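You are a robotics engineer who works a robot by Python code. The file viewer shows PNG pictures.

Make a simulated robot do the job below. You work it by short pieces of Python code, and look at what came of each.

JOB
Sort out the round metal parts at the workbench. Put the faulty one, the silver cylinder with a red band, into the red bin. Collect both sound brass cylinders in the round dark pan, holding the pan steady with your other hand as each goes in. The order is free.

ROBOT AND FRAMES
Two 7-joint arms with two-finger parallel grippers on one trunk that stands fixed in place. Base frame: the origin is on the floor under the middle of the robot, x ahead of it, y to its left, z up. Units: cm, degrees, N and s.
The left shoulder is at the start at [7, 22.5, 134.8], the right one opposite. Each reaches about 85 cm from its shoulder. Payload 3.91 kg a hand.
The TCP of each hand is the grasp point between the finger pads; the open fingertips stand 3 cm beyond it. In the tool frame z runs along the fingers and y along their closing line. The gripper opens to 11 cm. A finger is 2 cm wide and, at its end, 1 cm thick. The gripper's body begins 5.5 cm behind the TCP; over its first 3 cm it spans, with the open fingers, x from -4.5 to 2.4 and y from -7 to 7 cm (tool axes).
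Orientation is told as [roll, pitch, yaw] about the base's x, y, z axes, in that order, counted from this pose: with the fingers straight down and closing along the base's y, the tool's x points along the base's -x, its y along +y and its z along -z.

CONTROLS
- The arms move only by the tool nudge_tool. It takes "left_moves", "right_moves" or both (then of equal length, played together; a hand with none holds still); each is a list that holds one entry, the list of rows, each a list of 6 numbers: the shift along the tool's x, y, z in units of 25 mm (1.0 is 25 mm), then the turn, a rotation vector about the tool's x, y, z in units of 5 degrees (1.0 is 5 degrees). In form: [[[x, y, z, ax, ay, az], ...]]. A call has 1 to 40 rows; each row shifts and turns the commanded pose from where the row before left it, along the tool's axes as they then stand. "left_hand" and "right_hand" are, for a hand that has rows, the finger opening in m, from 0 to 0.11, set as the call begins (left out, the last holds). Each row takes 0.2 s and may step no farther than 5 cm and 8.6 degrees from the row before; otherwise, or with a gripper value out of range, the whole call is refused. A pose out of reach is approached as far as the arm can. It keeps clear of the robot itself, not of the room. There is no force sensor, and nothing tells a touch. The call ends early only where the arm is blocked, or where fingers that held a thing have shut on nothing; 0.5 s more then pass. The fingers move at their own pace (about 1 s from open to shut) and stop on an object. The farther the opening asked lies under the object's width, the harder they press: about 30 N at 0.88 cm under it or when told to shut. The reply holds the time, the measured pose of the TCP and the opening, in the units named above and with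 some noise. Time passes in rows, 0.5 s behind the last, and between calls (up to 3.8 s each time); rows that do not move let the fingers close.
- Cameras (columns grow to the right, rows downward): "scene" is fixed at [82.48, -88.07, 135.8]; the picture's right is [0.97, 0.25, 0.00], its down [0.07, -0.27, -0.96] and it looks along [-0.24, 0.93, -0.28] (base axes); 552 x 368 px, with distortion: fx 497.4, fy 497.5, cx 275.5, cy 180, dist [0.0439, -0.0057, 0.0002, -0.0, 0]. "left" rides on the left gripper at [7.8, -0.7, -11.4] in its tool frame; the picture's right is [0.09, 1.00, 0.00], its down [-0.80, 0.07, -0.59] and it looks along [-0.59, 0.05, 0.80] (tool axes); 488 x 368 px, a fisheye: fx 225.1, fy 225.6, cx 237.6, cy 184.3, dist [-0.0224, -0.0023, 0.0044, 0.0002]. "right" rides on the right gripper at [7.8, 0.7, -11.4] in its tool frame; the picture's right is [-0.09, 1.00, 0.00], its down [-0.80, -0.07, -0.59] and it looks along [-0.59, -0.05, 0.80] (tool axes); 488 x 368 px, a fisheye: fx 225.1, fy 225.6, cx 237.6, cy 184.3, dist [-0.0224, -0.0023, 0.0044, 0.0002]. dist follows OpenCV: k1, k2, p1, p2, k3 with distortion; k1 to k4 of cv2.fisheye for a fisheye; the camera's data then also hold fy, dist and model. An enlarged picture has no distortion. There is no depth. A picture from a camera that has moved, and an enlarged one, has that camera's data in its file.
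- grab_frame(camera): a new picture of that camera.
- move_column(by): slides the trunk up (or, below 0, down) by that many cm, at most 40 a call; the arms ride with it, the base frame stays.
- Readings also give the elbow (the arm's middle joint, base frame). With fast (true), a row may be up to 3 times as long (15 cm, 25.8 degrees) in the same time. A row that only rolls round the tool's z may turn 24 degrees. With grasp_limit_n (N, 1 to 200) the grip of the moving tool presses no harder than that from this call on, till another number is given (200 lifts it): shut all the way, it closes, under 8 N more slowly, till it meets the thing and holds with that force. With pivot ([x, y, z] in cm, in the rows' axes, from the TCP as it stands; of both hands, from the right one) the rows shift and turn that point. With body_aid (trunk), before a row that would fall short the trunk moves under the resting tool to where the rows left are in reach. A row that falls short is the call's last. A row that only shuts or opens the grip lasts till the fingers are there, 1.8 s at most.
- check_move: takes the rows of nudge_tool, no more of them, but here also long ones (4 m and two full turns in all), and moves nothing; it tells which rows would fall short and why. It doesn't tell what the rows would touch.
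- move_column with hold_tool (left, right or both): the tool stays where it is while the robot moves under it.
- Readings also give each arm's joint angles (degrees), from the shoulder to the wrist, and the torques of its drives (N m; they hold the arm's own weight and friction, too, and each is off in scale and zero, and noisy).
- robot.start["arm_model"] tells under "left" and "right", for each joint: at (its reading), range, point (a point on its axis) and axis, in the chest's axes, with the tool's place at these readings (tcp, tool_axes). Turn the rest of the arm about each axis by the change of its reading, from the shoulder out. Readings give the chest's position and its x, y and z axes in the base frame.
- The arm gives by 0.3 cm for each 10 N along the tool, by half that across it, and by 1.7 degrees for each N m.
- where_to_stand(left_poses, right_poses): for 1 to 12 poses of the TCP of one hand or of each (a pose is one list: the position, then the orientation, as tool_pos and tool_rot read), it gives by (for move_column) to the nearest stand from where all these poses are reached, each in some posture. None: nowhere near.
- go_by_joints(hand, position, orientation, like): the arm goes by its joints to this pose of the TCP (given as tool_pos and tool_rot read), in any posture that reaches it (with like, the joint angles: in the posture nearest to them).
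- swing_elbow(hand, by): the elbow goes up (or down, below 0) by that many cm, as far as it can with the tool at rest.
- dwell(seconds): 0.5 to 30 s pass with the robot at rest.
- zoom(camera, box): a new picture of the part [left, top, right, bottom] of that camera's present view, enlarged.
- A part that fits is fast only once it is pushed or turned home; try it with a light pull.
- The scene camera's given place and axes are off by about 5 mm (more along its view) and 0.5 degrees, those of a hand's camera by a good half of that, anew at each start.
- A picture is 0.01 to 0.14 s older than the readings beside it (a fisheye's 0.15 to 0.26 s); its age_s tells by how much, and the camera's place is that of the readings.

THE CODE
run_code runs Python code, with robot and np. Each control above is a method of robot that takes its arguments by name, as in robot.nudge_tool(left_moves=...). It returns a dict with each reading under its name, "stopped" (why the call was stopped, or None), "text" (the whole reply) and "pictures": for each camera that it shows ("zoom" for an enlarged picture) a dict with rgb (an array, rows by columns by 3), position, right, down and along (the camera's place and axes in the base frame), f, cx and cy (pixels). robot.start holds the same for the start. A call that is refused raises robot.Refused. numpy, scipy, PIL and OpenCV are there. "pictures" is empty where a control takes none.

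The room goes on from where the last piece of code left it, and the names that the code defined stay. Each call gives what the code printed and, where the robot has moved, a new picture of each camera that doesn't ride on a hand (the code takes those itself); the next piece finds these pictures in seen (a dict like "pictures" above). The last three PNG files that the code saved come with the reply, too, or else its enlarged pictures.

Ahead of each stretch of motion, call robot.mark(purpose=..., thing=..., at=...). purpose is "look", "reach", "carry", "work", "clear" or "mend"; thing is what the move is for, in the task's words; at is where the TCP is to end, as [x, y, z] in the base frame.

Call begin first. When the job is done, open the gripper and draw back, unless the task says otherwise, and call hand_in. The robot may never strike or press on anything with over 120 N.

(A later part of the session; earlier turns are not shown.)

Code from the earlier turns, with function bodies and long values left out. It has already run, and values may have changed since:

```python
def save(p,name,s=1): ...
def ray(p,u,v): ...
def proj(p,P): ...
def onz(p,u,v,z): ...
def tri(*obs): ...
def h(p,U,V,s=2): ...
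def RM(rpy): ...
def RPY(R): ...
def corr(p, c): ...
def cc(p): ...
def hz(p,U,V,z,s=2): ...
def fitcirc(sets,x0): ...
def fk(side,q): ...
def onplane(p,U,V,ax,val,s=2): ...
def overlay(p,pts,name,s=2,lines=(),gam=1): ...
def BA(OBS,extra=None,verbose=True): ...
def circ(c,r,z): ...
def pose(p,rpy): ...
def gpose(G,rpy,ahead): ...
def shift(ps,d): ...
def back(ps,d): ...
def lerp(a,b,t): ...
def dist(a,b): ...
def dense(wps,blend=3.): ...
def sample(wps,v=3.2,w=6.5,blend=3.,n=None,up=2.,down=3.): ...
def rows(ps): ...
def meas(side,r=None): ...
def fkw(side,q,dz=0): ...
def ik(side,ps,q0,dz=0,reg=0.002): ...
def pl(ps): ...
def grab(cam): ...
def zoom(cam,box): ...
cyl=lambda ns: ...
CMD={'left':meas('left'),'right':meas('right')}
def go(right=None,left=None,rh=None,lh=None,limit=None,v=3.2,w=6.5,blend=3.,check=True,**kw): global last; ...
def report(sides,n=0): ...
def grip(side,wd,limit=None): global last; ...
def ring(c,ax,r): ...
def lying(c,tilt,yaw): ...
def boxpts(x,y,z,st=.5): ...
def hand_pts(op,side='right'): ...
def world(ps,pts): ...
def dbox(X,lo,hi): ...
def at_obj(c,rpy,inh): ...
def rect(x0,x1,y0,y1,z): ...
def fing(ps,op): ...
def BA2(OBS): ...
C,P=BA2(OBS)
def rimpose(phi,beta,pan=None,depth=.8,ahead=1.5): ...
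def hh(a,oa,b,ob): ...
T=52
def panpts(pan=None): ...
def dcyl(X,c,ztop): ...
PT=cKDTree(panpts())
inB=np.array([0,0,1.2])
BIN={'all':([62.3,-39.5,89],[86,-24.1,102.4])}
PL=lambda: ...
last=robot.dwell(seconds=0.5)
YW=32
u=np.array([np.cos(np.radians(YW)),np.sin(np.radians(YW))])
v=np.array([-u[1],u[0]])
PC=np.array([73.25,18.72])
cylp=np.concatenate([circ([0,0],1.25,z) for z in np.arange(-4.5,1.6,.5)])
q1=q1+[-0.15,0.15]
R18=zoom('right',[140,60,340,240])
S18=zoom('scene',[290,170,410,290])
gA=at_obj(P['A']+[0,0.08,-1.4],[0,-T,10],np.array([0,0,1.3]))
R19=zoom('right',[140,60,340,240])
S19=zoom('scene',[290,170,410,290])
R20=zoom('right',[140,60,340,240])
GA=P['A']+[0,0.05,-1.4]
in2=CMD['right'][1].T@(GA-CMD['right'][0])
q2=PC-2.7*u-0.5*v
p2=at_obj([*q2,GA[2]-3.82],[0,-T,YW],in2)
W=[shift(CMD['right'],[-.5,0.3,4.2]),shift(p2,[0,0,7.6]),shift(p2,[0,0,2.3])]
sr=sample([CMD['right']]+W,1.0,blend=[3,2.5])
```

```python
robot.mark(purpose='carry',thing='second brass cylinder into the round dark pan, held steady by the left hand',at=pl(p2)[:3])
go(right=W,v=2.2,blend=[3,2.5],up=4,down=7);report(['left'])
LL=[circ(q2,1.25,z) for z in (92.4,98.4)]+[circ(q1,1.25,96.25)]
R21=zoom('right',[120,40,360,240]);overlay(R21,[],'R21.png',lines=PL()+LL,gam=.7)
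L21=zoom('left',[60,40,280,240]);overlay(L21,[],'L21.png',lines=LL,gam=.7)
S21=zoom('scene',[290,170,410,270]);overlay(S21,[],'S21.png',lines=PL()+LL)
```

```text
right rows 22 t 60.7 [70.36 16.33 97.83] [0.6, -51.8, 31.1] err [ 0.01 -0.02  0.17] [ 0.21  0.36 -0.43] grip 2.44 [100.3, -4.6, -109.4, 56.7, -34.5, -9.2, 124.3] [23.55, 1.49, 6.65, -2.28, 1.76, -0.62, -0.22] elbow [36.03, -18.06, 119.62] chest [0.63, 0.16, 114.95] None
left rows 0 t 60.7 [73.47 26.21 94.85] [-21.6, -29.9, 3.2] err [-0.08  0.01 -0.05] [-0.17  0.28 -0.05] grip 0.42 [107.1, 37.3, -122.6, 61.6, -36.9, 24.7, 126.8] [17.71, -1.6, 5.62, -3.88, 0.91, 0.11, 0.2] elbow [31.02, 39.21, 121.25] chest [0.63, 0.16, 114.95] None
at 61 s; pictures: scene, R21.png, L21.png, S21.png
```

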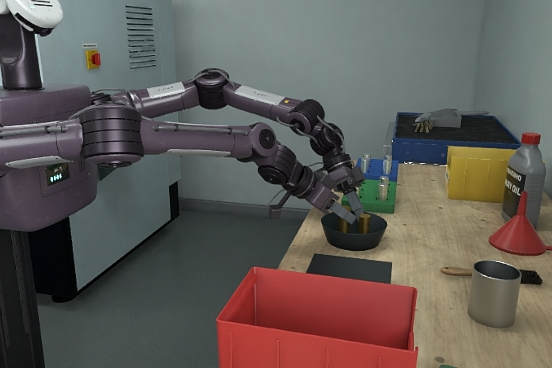

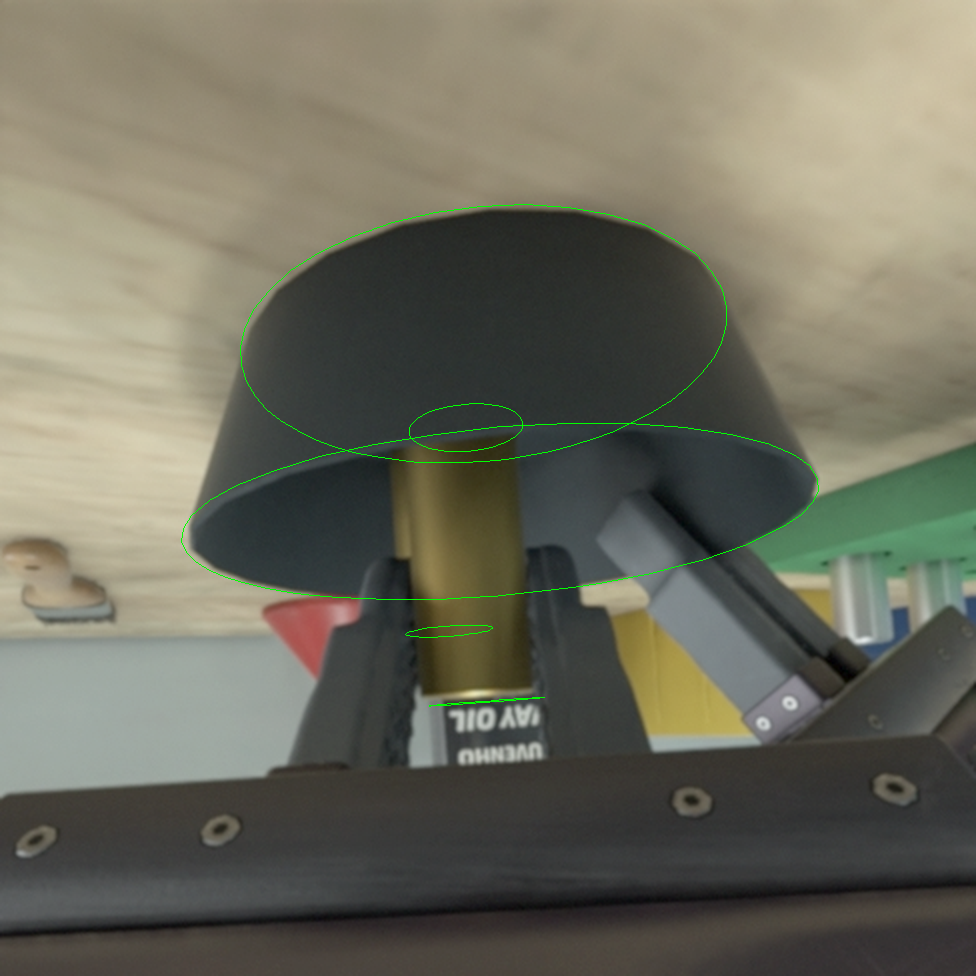

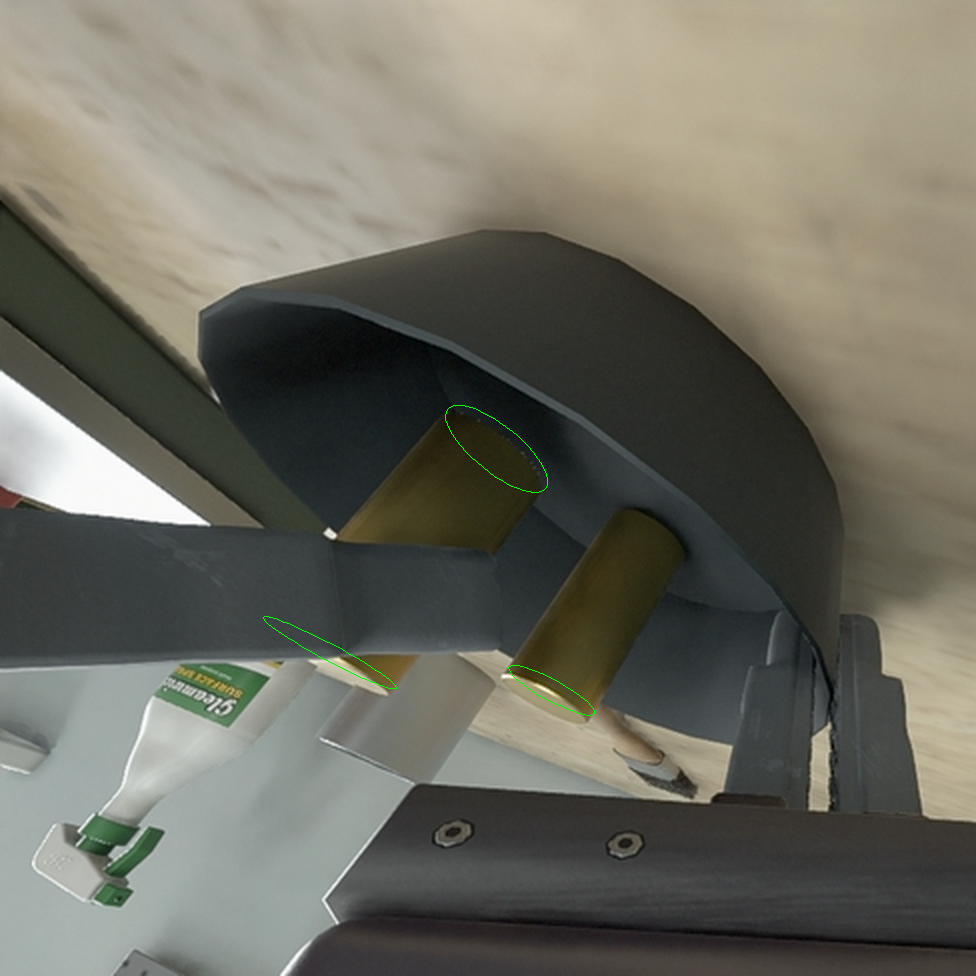

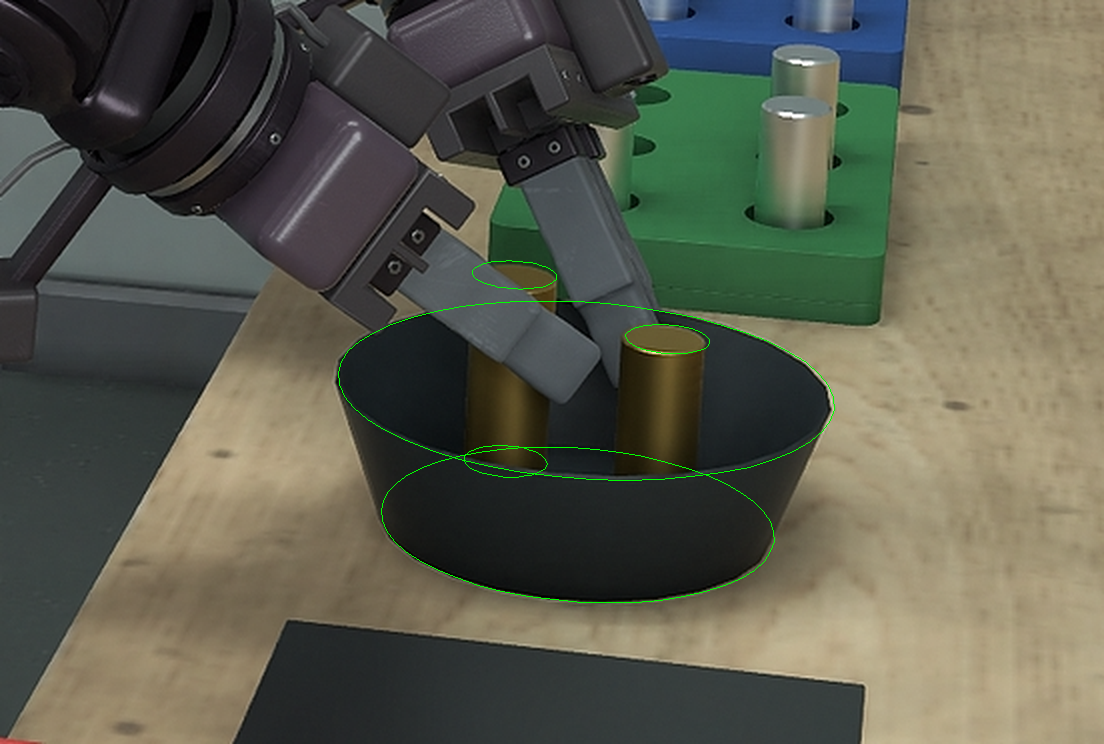

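```python
p2=shift(p2,[0,0,-.08])
go(right=[p2],v=0.7);report(['left'])
L22=zoom('left',[60,40,280,240]);overlay(L22,[],'L22.png',gam=.7)
S22=zoom('scene',[290,170,410,270]);overlay(S22,[],'S22.png',lines=[circ(q,1.25,96.2) for q in (q1,q2)])
```

```text
right rows 6 t 62.0 [70.42 16.45 95.68] [0.5, -51.8, 31.3] err [0.07 0.1  0.4 ] [ 0.16  0.33 -0.31] grip 2.44 [97.9, -4.7, -110.1, 56.1, -32.7, -10.5, 123.2] [21.36, 1.82, 5.16, -2.19, 1.43, -0.42, -0.2] elbow [36.8, -18.1, 118.47] chest [0.62, 0.16, 114.95] None
left rows 0 t 62.0 [73.46 26.21 94.86] [-21.6, -29.9, 3.2] err [-0.09  0.01 -0.04] [-0.17  0.28 -0.05] grip 0.42 [107.1, 37.2, -122.6, 61.6, -36.9, 24.7, 126.8] [16.77, -2.02, 5.4, -4.81, 0.98, 0.15, 0.14] elbow [31.02, 39.21, 121.25] chest [0.62, 0.16, 114.95] None
at 62 s; pictures: scene, L22.png, S22.png
```

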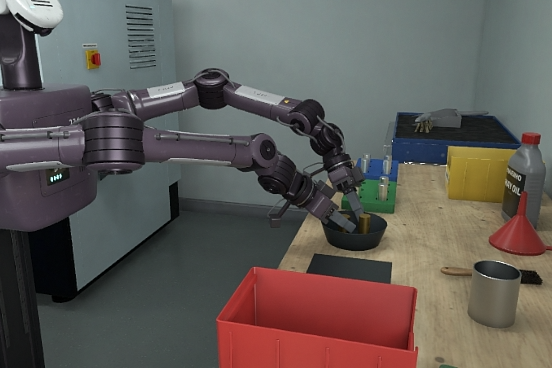

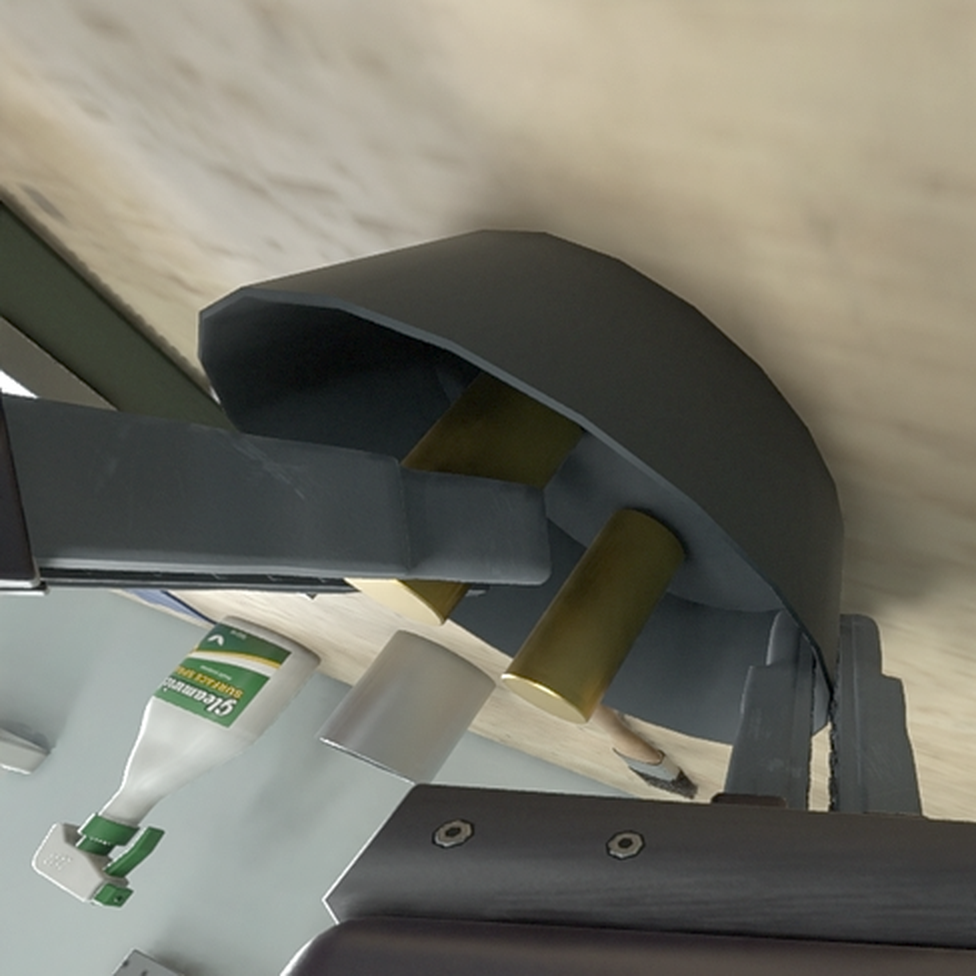

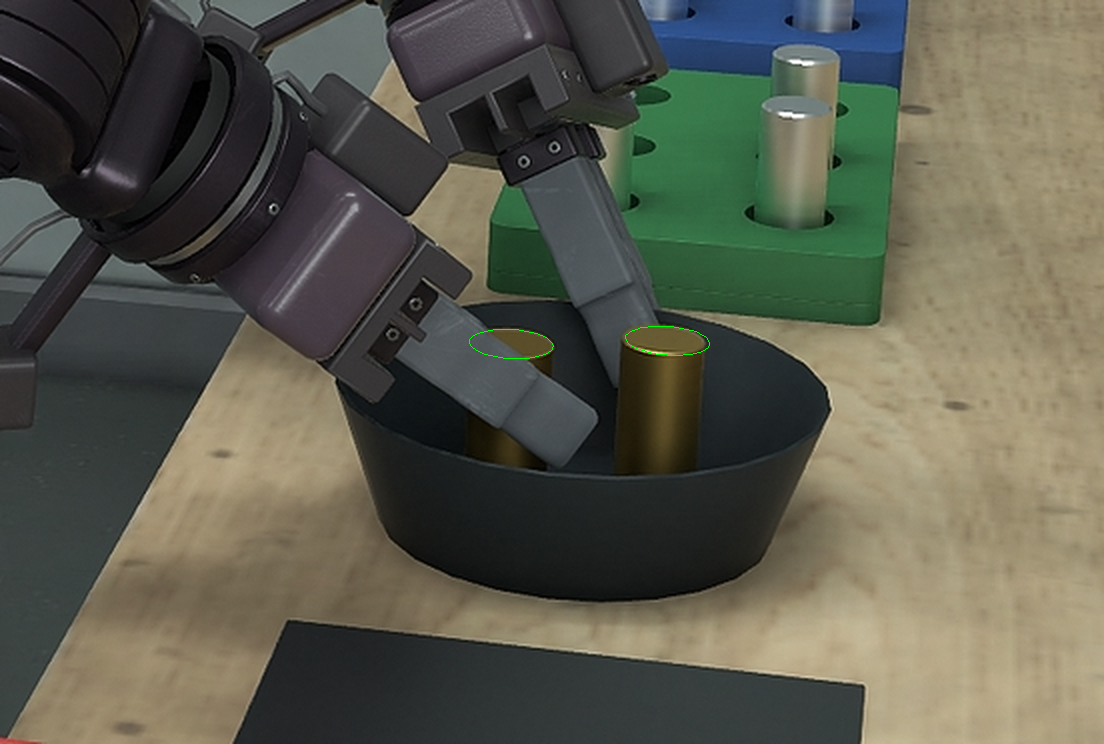

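```python
out2=shift(back(p2,4.5),[0,0,3.0]);endR=pose([63,-3,110],[0,-42,18])
sr=sample([p2,out2,endR],.5,blend=2)
print(min(hh(CMD['left'],.5,p,4.3) for p in sr),min(PT.query(world(p,hand_pts(4.3)))[0].min() for p in sr),min(dcyl(world(p,hand_pts(4.3)),q2,96.3) for p in sr))
robot.mark(purpose='clear',thing='second brass cylinder in the round dark pan',at=pl(endR)[:3])
grip('right',0.043)
if last['right_grip_width']>4:
    go(right=[out2,endR],v=2.4,blend=2,up=7,down=4);report(['left'])
L23=zoom('left',[60,40,280,240]);overlay(L23,[],'L23.png',gam=.7)
S23=zoom('scene',[290,170,410,270]);overlay(S23,[],'S23.png',lines=[circ(q,1.25,96.2) for q in (q1,q2)])
```

```text
3.8725683617207234 0.816291184357898 0.8704874240137164
right rows 0 t 62.8 [70.45 16.32 95.54] [0.5, -51.9, 31.8] err [ 0.1  -0.03  0.26] [0.21 0.25 0.19] grip 4.23 [97.7, -4.6, -110.3, 56.2, -32.2, -10.2, 122.7] [21.89, 1.22, 6.13, -1.37, 1.28, -0.35, -0.18] elbow [36.47, -18.39, 118.3] chest [0.6, 0.15, 114.95] None
right rows 17 t 67.1 [ 63.21  -3.25 110.16] [-0.1, -42.0, 18.1] err [ 0.21 -0.25  0.16] [-0.07 -0.02  0.03] grip 4.23 [119.7, 25.1, -101.3, 90.1, -63.2, -4.8, 139.7] [18.95, 1.23, 7.2, -2.61, 0.9, -0.52, -0.25] elbow [31.44, -33.45, 128.37] chest [0.54, 0.16, 114.96] None
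left rows 0 t 67.1 [73.46 26.21 94.86] [-21.6, -29.9, 3.2] err [-0.09  0.01 -0.04] [-0.17  0.28 -0.05] grip 0.42 [106.9, 37.2, -122.7, 61.4, -36.8, 24.8, 126.7] [17.89, -2.32, 6.16, -2.57, 1.13, 0.07, 0.07] elbow [31.08, 39.26, 121.25] chest [0.54, 0.16, 114.96] None
at 67 s; pictures: scene, L23.png, S23.png
```

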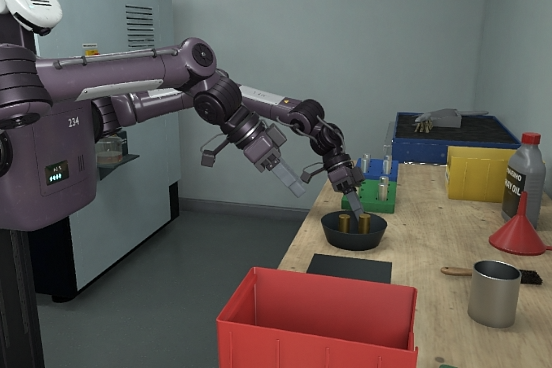

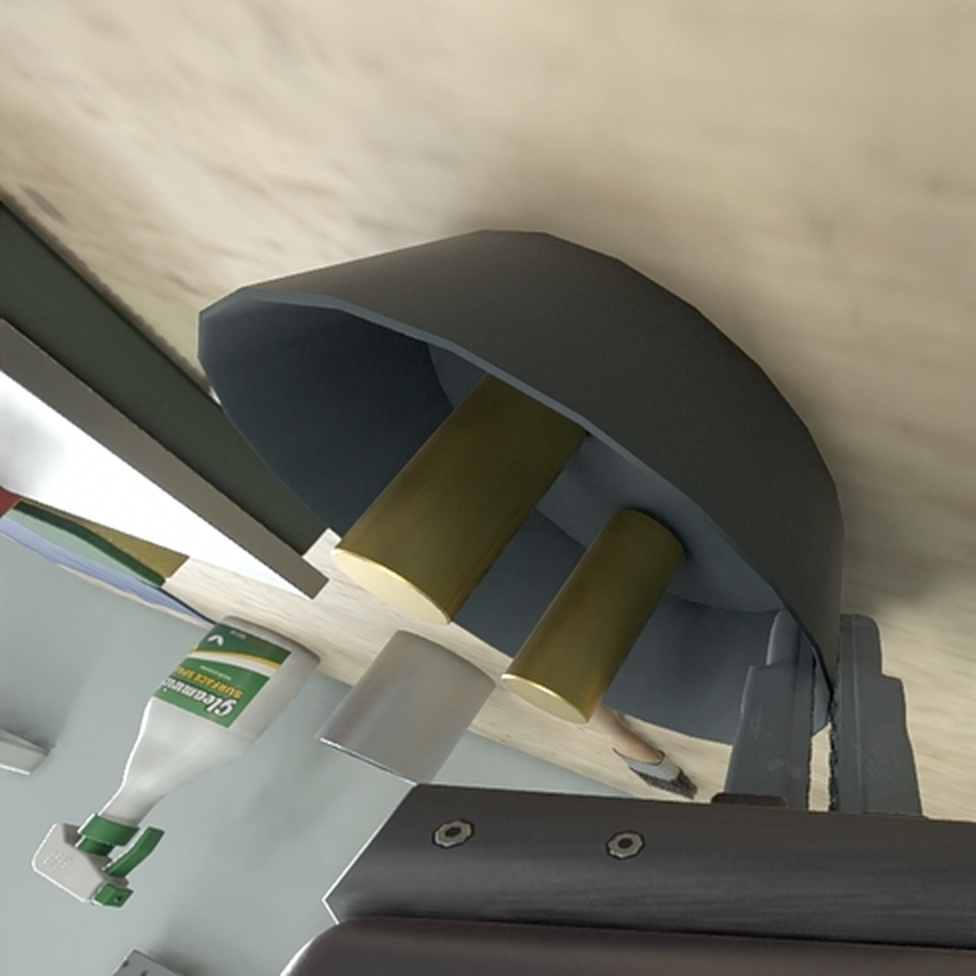

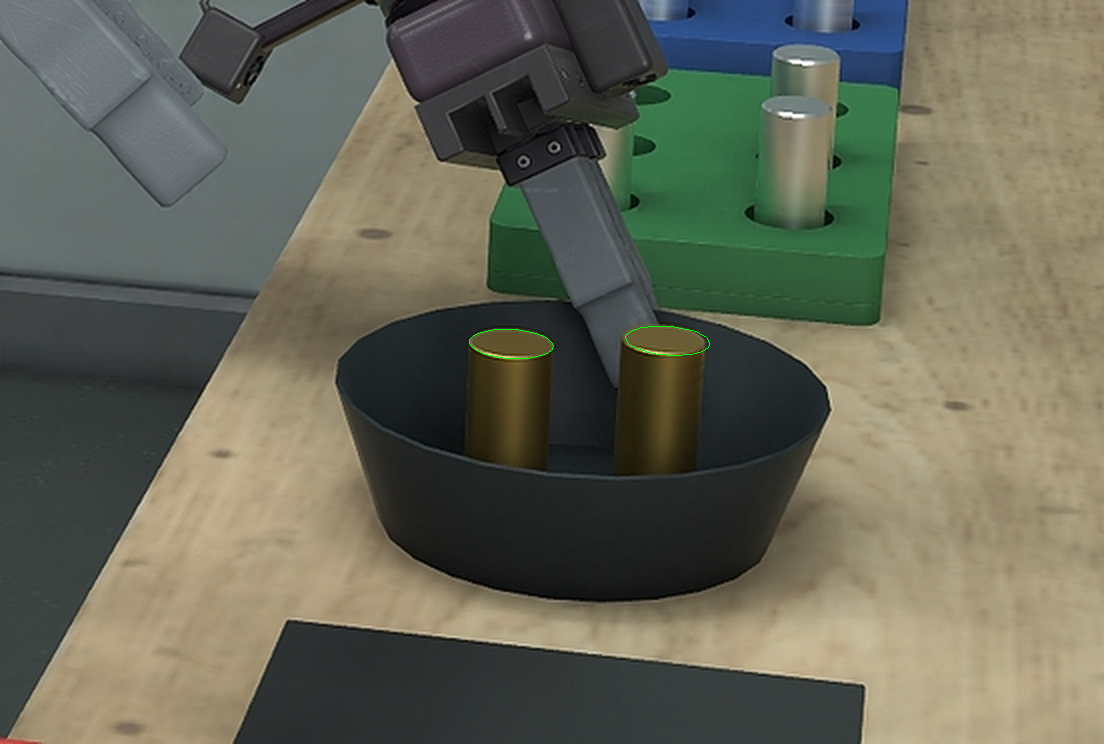

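```python
outL=back(CMD['left'],7);endL=pose([63.5,29,109.5],[-10,-25,2])
sr=sample([CMD['left'],outL,endL],.5,blend=2)
print(min(PT.query(world(p,hand_pts(4.5,'left')))[0].min() for p in sr),min(dcyl(world(p,hand_pts(4.5,'left')),q,96.3) for p in sr for q in (q1,q2)))
robot.mark(purpose='clear',thing='round dark pan',at=pl(endL)[:3])
grip('left',0.045)
if last['left_grip_width']>4:
    go(left=[outL,endL],v=2.4,blend=2,up=6,down=4)
L24=grab('left');save(L24,'L24.png',2)
R24=grab('right');save(R24,'R24.png',2)
S24=grab('scene')
a=np.concatenate([robot.start['pictures']['scene']['rgb'][90:,200:],S24['rgb'][90:,200:]],1)
save({'rgb':a},'cmp.png',2)
```

```text
1.8643291752337883 2.5391723097236385
left rows 0 t 68.1 [73.58 26.19 94.89] [-21.7, -29.9, 3.2] err [ 0.03 -0.01 -0.01] [-0.26  0.27 -0.1 ] grip 4.43 [106.8, 37.1, -122.6, 61.2, -36.8, 24.9, 126.7] [17.3, -1.93, 5.85, -4.15, 1.11, -0.01, 0.12] elbow [31.08, 39.26, 121.25] chest [0.55, 0.15, 114.96] None
left rows 13 t 71.0 [ 63.47  29.15 109.58] [-10.0, -25.2, 1.5] err [-0.03  0.15  0.08] [ 0.01 -0.2  -0.5 ] grip 4.43 [134.0, 44.2, -125.6, 80.5, -64.0, 23.9, 128.7] [13.96, -4.43, 6.28, -4.6, 0.69, 0.12, 0.04] elbow [23.87, 42.16, 129.91] chest [0.45, 0.07, 114.9] None
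at 71 s; pictures: scene, L24.png, R24.png, cmp.png
```

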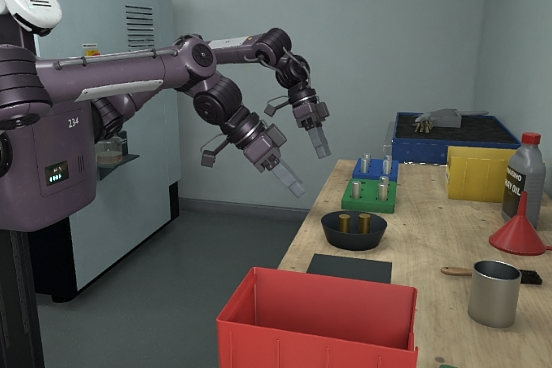

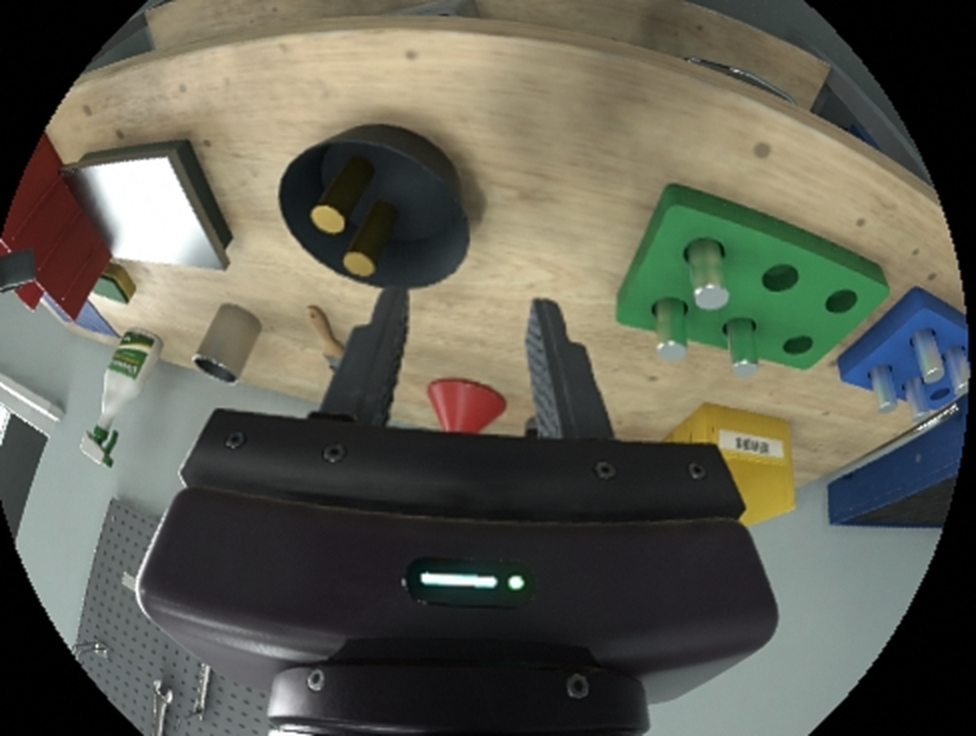

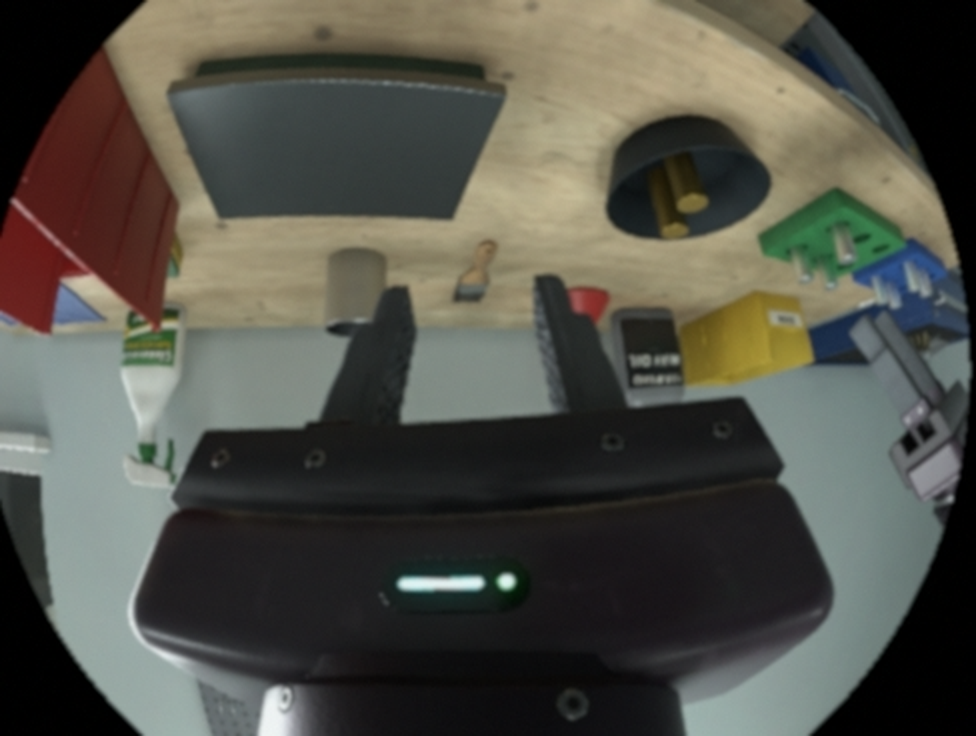

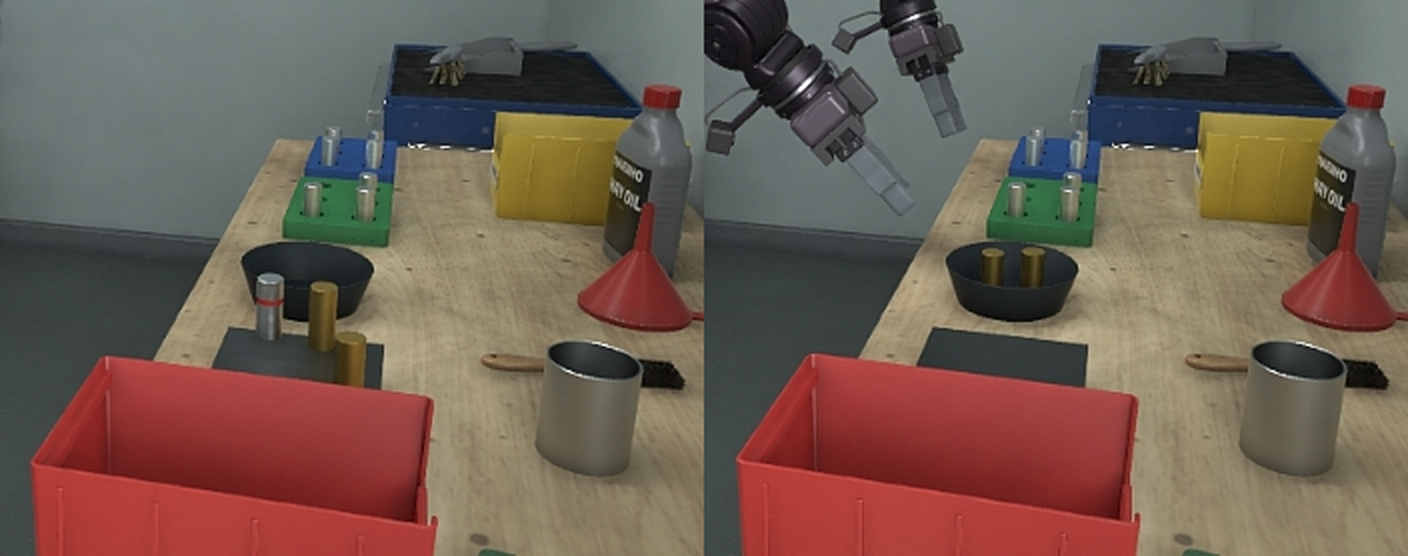

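Request:
hand_in()

```text
Handed in.
```

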